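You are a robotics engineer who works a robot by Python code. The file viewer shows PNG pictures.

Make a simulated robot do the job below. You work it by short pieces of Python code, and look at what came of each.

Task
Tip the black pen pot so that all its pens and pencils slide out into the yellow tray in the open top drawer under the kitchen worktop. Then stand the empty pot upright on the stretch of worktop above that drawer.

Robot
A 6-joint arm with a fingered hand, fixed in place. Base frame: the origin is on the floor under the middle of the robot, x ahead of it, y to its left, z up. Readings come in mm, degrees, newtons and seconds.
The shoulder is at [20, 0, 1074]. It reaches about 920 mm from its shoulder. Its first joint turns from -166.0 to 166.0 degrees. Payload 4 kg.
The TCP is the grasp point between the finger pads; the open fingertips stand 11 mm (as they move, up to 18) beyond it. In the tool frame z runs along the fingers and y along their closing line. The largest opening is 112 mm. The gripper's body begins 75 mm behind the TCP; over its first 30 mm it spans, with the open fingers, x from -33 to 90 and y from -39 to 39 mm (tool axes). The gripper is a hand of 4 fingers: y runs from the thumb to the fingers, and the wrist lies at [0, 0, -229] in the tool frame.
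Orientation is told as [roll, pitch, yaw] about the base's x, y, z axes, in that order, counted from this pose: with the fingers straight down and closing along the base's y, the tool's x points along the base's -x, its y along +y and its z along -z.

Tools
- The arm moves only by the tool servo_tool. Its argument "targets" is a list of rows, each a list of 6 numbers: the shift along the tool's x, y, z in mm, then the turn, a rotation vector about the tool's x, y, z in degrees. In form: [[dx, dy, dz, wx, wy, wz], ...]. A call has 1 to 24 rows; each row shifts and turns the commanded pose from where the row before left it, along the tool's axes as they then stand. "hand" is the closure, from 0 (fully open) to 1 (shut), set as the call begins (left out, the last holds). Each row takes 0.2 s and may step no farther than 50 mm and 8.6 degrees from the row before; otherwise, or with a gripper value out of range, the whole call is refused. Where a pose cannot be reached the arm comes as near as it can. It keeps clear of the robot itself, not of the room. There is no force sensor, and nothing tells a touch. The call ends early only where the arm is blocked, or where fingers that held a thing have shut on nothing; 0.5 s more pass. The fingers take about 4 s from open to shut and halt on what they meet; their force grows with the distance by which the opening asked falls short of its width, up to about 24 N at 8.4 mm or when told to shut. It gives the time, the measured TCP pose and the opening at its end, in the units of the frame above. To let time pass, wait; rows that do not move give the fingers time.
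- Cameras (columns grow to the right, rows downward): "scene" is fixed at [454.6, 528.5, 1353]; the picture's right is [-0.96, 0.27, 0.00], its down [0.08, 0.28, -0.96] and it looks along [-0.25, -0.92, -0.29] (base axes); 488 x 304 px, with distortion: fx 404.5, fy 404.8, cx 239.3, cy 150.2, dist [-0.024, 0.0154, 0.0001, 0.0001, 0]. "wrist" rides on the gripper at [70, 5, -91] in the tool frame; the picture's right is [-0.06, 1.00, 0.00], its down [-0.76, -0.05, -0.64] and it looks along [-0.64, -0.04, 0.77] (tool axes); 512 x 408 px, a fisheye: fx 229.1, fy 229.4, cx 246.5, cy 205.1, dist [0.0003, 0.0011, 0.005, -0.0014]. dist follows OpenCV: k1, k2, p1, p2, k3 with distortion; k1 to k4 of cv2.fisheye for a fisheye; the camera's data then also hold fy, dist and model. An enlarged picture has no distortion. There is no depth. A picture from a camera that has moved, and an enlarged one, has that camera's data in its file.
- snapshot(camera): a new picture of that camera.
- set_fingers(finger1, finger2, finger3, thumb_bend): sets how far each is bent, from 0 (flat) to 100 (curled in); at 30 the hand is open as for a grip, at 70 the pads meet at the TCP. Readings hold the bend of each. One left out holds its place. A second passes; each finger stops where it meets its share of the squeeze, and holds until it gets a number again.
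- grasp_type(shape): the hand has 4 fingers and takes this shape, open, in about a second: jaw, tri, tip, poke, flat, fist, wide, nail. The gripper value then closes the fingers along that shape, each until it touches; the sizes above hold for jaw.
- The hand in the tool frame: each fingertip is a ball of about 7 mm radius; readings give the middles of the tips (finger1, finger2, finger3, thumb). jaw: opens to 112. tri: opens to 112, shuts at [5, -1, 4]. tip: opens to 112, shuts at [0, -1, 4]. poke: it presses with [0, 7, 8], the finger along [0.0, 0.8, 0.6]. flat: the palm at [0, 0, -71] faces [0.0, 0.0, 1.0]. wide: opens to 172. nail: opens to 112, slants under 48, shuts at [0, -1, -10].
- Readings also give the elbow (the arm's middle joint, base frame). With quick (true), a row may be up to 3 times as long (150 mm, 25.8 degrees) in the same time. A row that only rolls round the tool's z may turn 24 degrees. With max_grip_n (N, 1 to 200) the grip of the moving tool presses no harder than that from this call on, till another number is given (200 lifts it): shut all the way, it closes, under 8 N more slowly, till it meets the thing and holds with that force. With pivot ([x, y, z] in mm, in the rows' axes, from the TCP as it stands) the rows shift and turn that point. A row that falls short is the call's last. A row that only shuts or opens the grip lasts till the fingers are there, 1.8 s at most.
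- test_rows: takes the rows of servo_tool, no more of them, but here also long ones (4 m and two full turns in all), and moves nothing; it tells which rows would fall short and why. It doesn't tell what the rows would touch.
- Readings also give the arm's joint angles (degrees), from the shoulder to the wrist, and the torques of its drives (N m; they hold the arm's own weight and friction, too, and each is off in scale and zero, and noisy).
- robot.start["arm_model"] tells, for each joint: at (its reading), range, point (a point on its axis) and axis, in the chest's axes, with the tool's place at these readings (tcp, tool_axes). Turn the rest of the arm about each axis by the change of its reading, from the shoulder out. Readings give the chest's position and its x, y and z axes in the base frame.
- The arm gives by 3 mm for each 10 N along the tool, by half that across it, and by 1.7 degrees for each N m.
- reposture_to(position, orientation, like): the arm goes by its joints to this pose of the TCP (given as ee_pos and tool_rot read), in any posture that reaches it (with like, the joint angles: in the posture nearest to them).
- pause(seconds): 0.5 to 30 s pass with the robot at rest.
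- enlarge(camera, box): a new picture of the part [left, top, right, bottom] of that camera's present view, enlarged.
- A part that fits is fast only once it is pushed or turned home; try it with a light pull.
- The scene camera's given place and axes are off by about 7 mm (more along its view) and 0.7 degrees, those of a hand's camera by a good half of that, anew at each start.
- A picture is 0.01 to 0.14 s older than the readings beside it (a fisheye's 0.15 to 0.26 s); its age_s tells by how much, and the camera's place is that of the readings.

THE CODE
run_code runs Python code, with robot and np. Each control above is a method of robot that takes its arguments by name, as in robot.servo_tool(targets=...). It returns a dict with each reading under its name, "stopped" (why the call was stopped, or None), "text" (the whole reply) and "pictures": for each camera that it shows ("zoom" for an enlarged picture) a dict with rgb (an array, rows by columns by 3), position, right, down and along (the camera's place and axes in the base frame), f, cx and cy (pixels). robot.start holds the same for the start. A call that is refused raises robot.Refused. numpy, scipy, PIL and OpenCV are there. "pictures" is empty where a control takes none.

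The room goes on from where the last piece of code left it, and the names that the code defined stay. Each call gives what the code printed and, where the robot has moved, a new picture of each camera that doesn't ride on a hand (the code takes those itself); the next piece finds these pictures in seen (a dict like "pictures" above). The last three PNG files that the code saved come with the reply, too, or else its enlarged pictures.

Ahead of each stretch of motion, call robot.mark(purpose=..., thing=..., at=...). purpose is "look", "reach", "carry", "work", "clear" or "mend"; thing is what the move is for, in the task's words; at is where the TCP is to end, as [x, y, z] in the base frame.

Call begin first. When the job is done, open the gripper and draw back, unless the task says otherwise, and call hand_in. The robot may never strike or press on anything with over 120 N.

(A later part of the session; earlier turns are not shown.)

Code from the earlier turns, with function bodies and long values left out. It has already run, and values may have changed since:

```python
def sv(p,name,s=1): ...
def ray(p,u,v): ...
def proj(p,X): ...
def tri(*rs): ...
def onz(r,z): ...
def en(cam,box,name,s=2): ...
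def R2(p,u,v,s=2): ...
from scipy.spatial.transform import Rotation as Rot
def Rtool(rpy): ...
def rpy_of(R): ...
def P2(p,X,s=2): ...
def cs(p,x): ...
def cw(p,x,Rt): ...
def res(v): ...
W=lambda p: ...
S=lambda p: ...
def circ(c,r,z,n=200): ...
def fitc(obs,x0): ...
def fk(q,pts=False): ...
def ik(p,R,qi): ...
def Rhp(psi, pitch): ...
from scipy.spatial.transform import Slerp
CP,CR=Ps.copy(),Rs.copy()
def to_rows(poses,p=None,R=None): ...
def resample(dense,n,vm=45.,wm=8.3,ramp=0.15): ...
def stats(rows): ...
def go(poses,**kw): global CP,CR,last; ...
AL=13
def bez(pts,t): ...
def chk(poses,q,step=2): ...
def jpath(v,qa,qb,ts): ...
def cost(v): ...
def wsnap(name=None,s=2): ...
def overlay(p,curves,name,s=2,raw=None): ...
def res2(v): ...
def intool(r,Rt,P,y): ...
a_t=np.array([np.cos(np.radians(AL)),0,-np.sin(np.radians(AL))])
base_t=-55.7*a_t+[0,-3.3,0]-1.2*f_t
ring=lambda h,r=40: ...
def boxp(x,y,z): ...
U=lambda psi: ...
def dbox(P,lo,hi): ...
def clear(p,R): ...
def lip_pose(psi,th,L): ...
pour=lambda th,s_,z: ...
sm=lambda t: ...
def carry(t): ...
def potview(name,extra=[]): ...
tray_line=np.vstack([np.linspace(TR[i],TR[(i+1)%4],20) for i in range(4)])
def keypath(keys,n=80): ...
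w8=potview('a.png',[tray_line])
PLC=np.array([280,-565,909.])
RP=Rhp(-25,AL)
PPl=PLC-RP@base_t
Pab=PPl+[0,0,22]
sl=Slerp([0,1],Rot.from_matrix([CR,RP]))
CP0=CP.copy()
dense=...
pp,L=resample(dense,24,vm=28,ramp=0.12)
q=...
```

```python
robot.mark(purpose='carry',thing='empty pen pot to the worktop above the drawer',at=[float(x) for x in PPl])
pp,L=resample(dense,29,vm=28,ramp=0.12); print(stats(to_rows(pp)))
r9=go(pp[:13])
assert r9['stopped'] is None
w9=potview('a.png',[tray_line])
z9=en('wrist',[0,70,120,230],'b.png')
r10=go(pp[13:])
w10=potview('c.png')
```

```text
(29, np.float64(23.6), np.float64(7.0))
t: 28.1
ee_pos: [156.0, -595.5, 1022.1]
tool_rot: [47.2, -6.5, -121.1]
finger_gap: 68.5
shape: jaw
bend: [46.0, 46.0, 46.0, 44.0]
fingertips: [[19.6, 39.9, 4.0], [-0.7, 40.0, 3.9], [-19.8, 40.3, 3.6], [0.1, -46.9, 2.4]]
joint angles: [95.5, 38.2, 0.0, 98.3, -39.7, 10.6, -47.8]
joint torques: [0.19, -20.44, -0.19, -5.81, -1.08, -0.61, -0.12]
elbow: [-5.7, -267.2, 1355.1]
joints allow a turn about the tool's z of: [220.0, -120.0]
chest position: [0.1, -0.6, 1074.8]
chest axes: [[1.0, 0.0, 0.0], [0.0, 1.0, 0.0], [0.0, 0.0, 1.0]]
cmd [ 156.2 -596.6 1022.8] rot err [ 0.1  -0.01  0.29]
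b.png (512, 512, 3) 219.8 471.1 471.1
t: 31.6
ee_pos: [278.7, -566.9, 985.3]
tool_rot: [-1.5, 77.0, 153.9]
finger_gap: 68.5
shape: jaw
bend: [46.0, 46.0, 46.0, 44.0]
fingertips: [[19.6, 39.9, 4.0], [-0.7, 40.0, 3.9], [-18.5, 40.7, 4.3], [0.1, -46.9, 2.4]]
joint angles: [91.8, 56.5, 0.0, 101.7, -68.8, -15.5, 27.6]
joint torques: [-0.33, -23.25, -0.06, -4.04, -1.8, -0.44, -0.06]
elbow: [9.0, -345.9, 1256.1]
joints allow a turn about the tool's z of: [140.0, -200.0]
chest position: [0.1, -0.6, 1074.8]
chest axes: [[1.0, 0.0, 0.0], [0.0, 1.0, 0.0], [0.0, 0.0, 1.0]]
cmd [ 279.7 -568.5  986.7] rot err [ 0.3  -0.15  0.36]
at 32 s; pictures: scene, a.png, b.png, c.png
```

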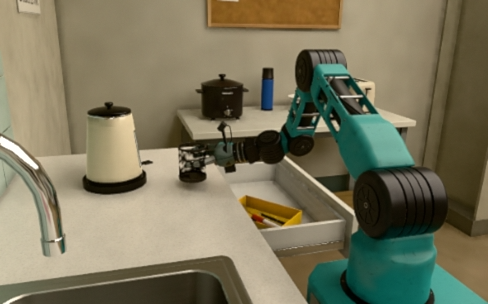

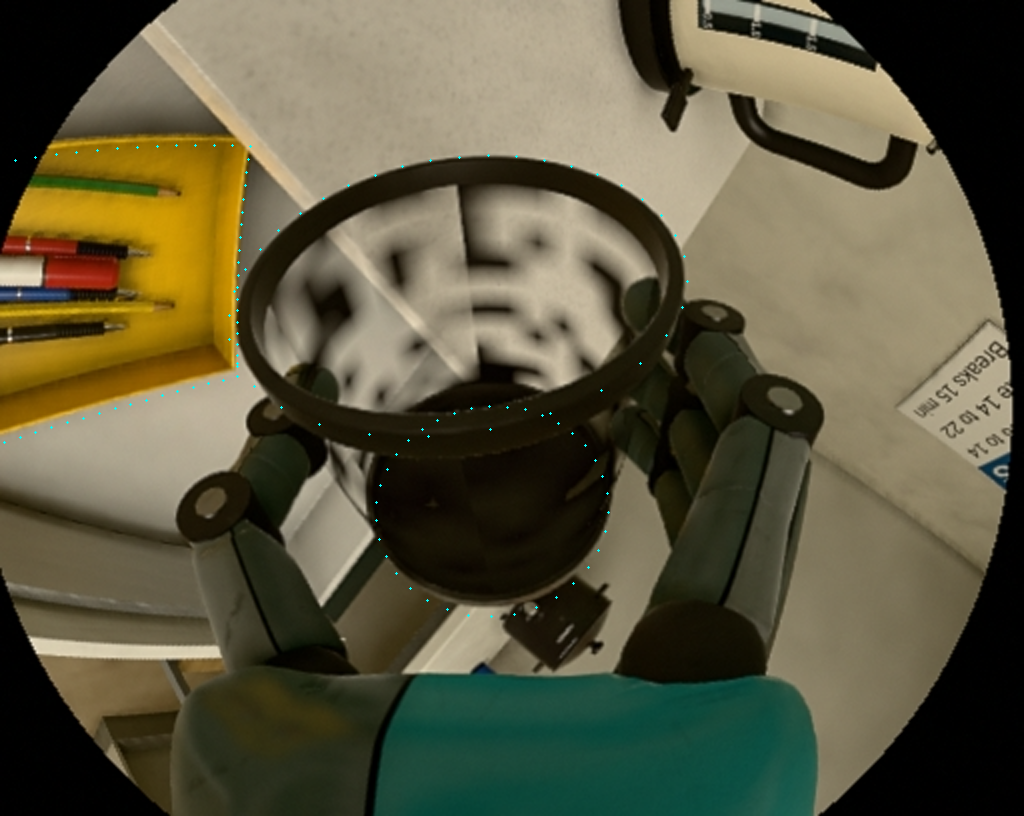

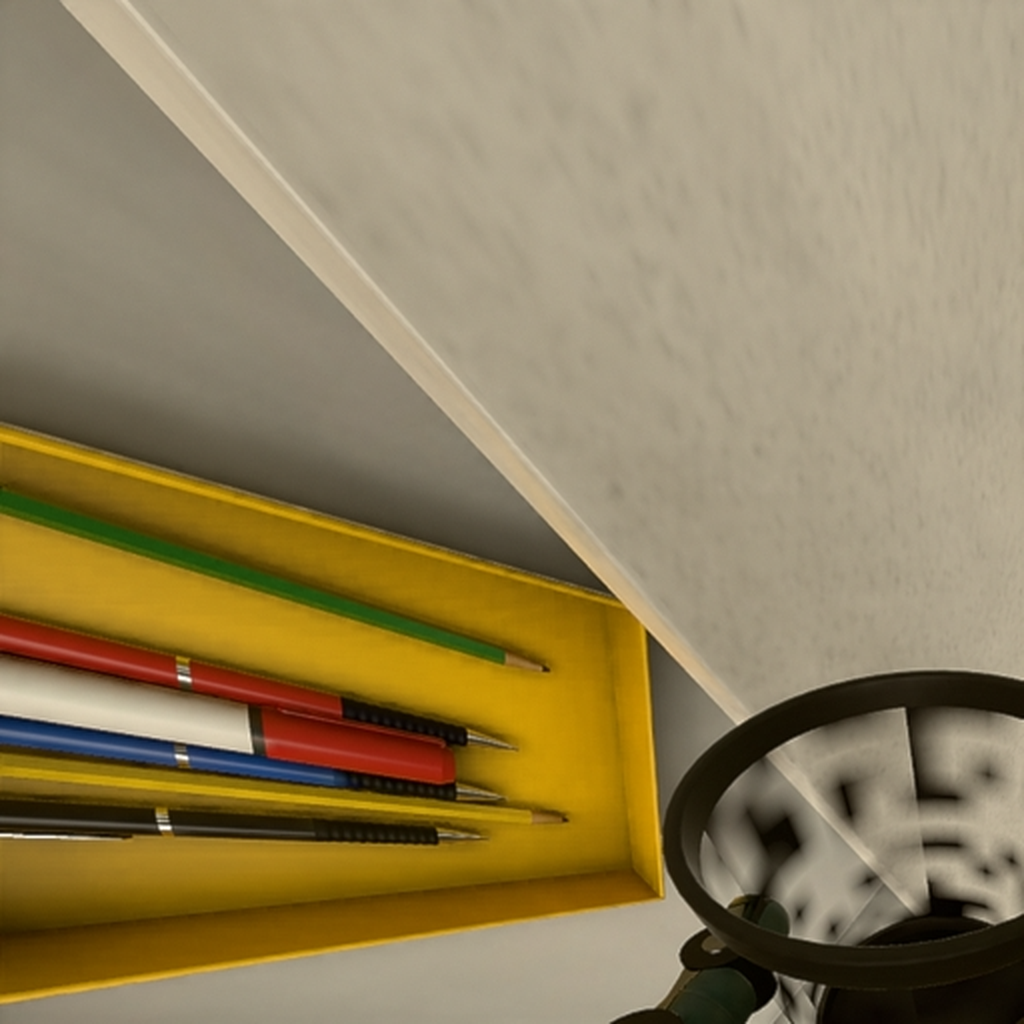

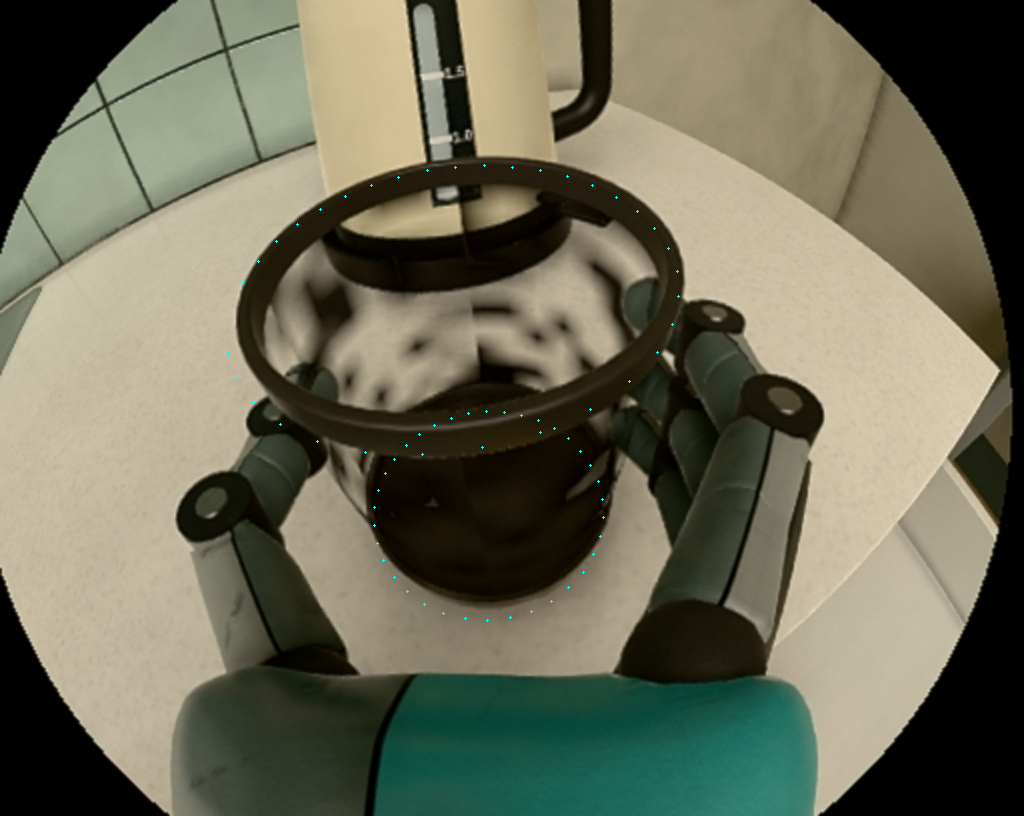

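```python
Pd=PPl+[0,0,0.6]
pp,L=resample([(bez([CP,Pd],t),RP) for t in np.linspace(0,1,10)],5,ramp=0.4)
r11=go(pp)
w11=wsnap('a.png')
zs3=en('scene',[150,115,270,200],'b.png')
```

```text
t: 32.8
ee_pos: [279.9, -568.5, 964.9]
tool_rot: [-1.2, 77.0, 154.2]
finger_gap: 68.3
shape: jaw
bend: [46.0, 46.0, 46.0, 44.0]
fingertips: [[19.6, 39.9, 4.0], [-0.7, 40.0, 3.9], [-18.5, 40.7, 4.3], [0.1, -46.9, 2.4]]
joint angles: [91.9, 59.4, 0.0, 100.8, -69.3, -16.1, 25.7]
joint torques: [0.37, -22.35, -0.06, -2.95, -1.06, -0.39, -0.08]
elbow: [6.3, -353.0, 1240.3]
joints allow a turn about the tool's z of: [140.0, -190.0]
chest position: [0.1, -0.6, 1074.8]
chest axes: [[1.0, 0.0, 0.0], [0.0, 1.0, 0.0], [0.0, 0.0, 1.0]]
cmd [ 279.7 -568.5  965.3] rot err [ 0.24 -0.12  0.37]
b.png (308, 488, 3) 1465.8 350.2 127.4
at 33 s; pictures: scene, a.png, b.png
```

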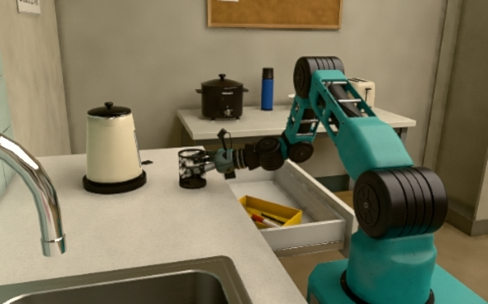

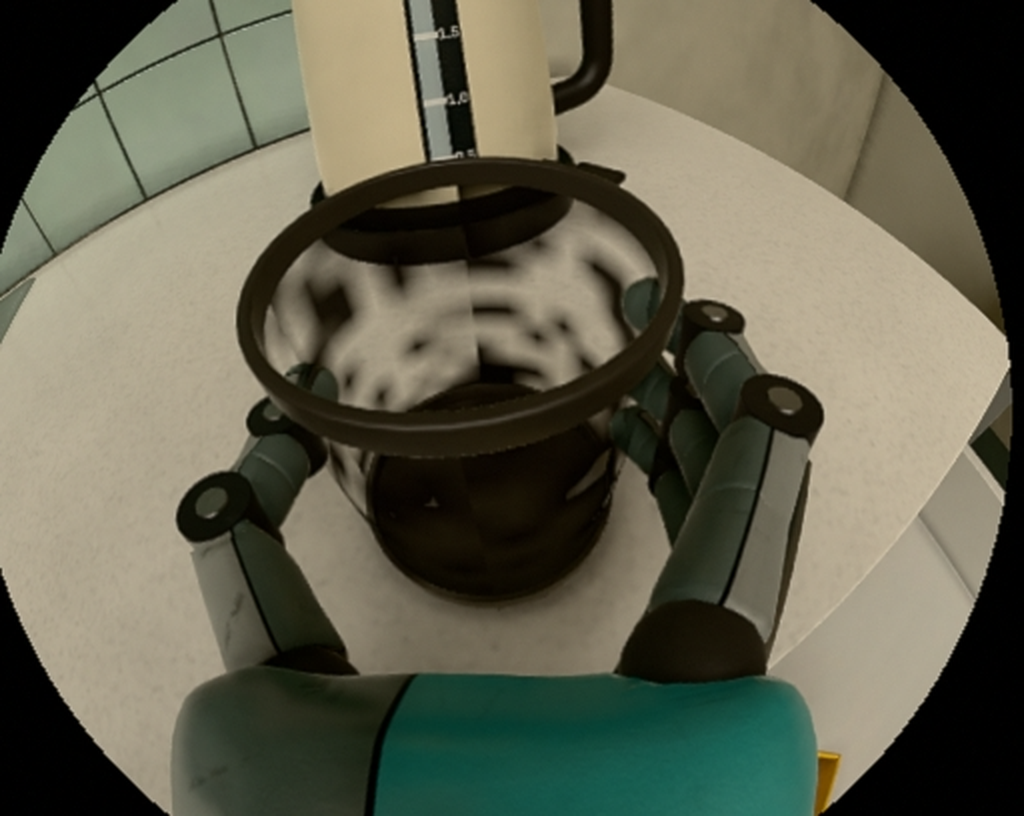

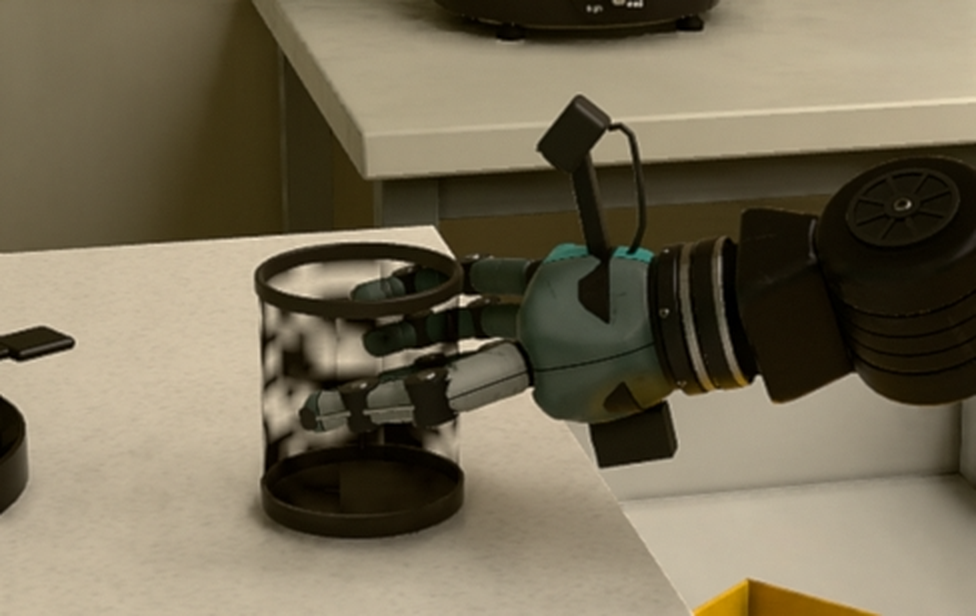

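```python
Pe=CP-135*RP[:,2]+[0,0,50]
pp,L=resample([(bez([CP,CP-80*RP[:,2],Pe],t),RP) for t in np.linspace(0,1,30)],9,ramp=0.3)
t=robot.test_rows(targets=to_rows(pp))['text']; print(t); assert 'every row' in t
robot.mark(purpose='clear',thing='empty pen pot',at=[float(x) for x in Pe])
r12=go([(CP,CR)],hand=0.0)
assert r12['finger_gap']>104
r13=go(pp)
w13=wsnap('a.png')
zs4=en('scene',[160,130,330,240],'b.png')
zs5=en('scene',[230,180,320,240],'c.png')
```

```text
every row is in reach
fingertips at the last pose, as now bent (base frame): [[151.0, -553.0, 1062.0], [147.0, -551.0, 1043.0], [143.0, -550.0, 1025.0], [183.0, -472.0, 1044.0]]
t: 34.5
ee_pos: [280.2, -567.6, 964.3]
tool_rot: [-1.4, 76.8, 154.0]
finger_gap: 111.3
shape: jaw
bend: [30.0, 29.0, 29.0, 31.0]
fingertips: [[19.3, 63.3, 3.7], [-0.4, 62.9, 4.5], [-19.0, 62.5, 3.4], [0.5, -64.6, 2.8]]
joint angles: [91.9, 59.4, 0.0, 100.8, -69.3, -16.1, 25.7]
joint torques: [-0.16, -23.29, -0.26, -3.19, -1.53, -0.4, -0.13]
elbow: [6.3, -353.0, 1240.3]
joints allow a turn about the tool's z of: [140.0, -190.0]
chest position: [0.1, -0.6, 1074.8]
chest axes: [[1.0, 0.0, 0.0], [0.0, 1.0, 0.0], [0.0, 0.0, 1.0]]
cmd [ 279.7 -568.5  965.3] rot err [0.37 0.04 0.36]
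t: 36.8
ee_pos: [161.4, -513.8, 1044.9]
tool_rot: [-0.9, 77.0, 154.3]
finger_gap: 111.6
shape: jaw
bend: [30.0, 30.0, 29.0, 30.0]
fingertips: [[19.3, 63.3, 3.7], [0.2, 62.3, 5.4], [-19.0, 63.0, 4.9], [0.5, -64.6, 2.8]]
joint angles: [108.6, 46.3, 0.0, 115.5, -75.7, -1.7, 19.3]
joint torques: [0.03, -19.77, -0.25, -2.71, -1.69, -0.19, -0.1]
elbow: [-79.1, -291.9, 1314.6]
joints allow a turn about the tool's z of: [150.0, -190.0]
chest position: [0.1, -0.6, 1074.8]
chest axes: [[1.0, 0.0, 0.0], [0.0, 1.0, 0.0], [0.0, 0.0, 1.0]]
cmd [ 160.5 -512.9 1045.7] rot err [ 0.18 -0.09  0.18]
b.png (308, 488, 3) 1131.9 227.9 56.4
c.png (308, 488, 3) 2073.6 60.5 -152.9
at 37 s; pictures: scene, a.png, b.png, c.png
```

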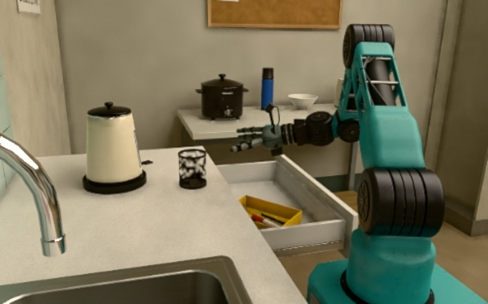

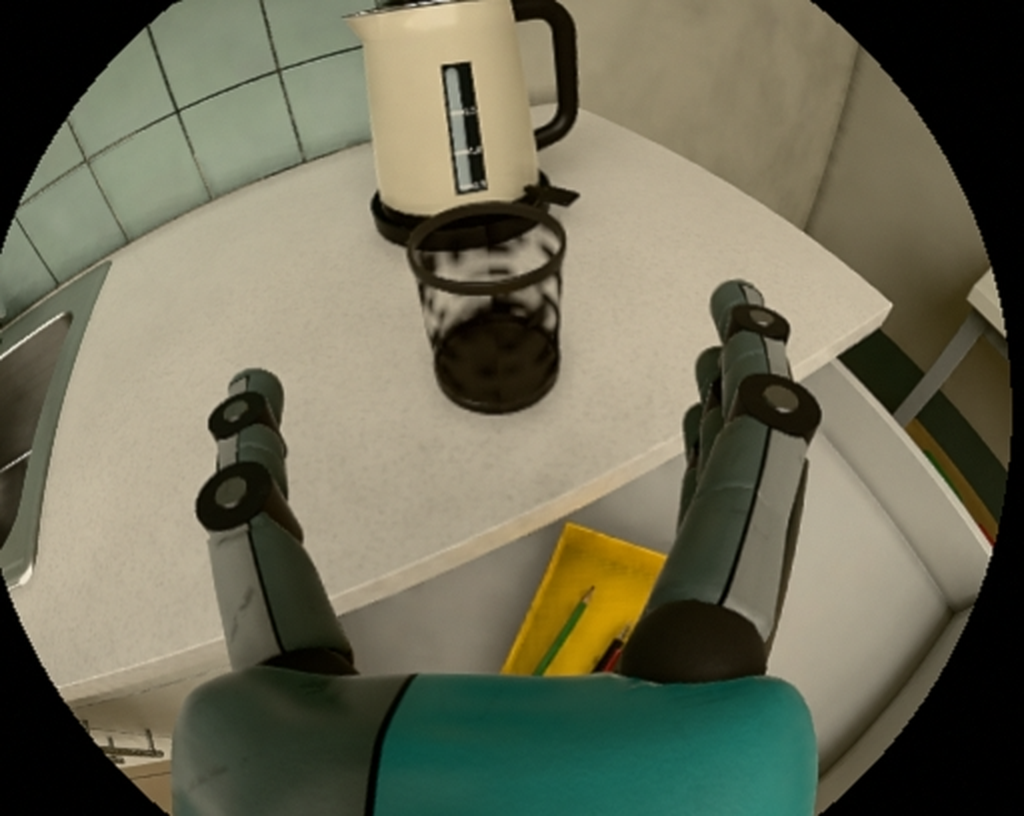

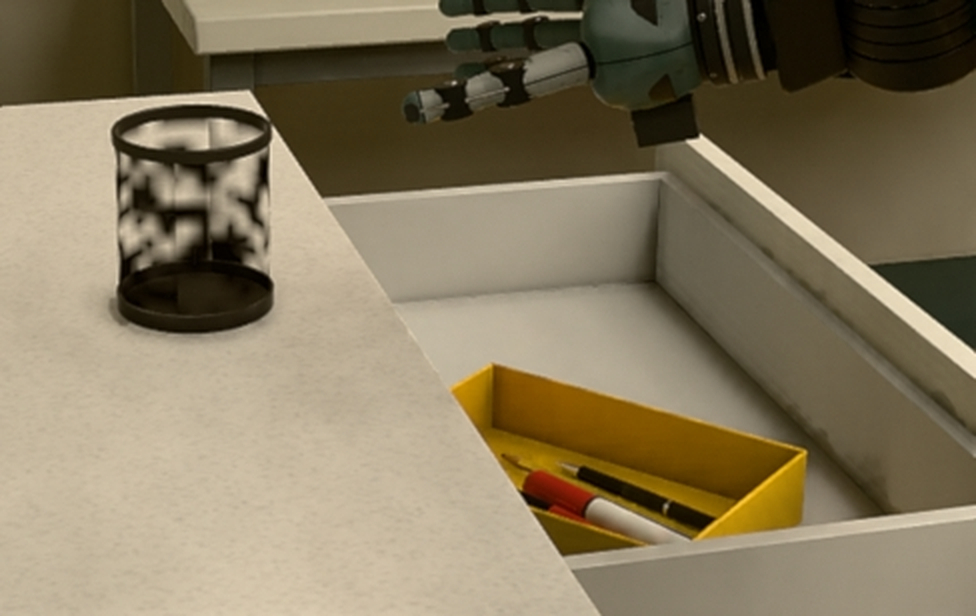

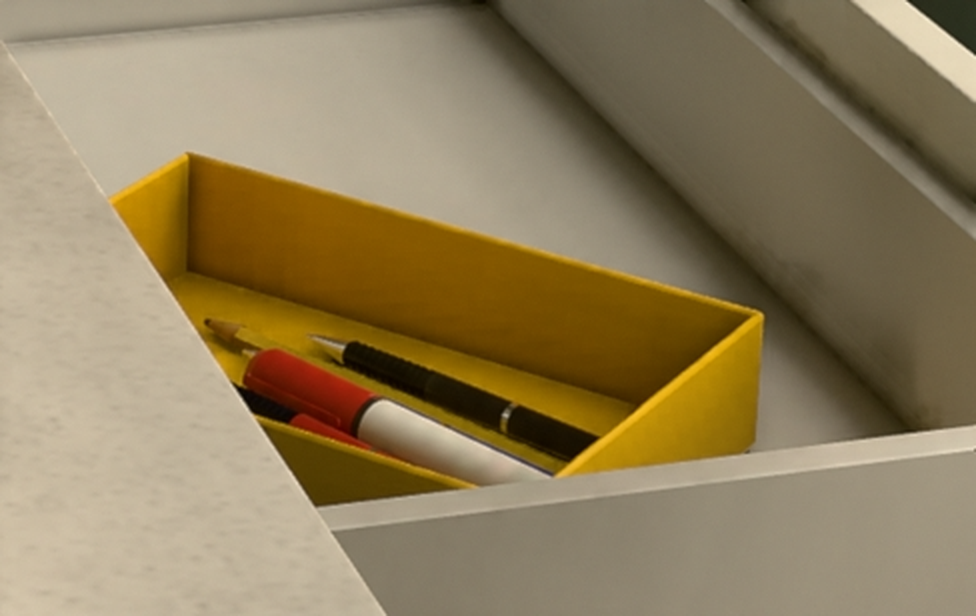

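Request:
hand_in()

```text
Handed in.
```

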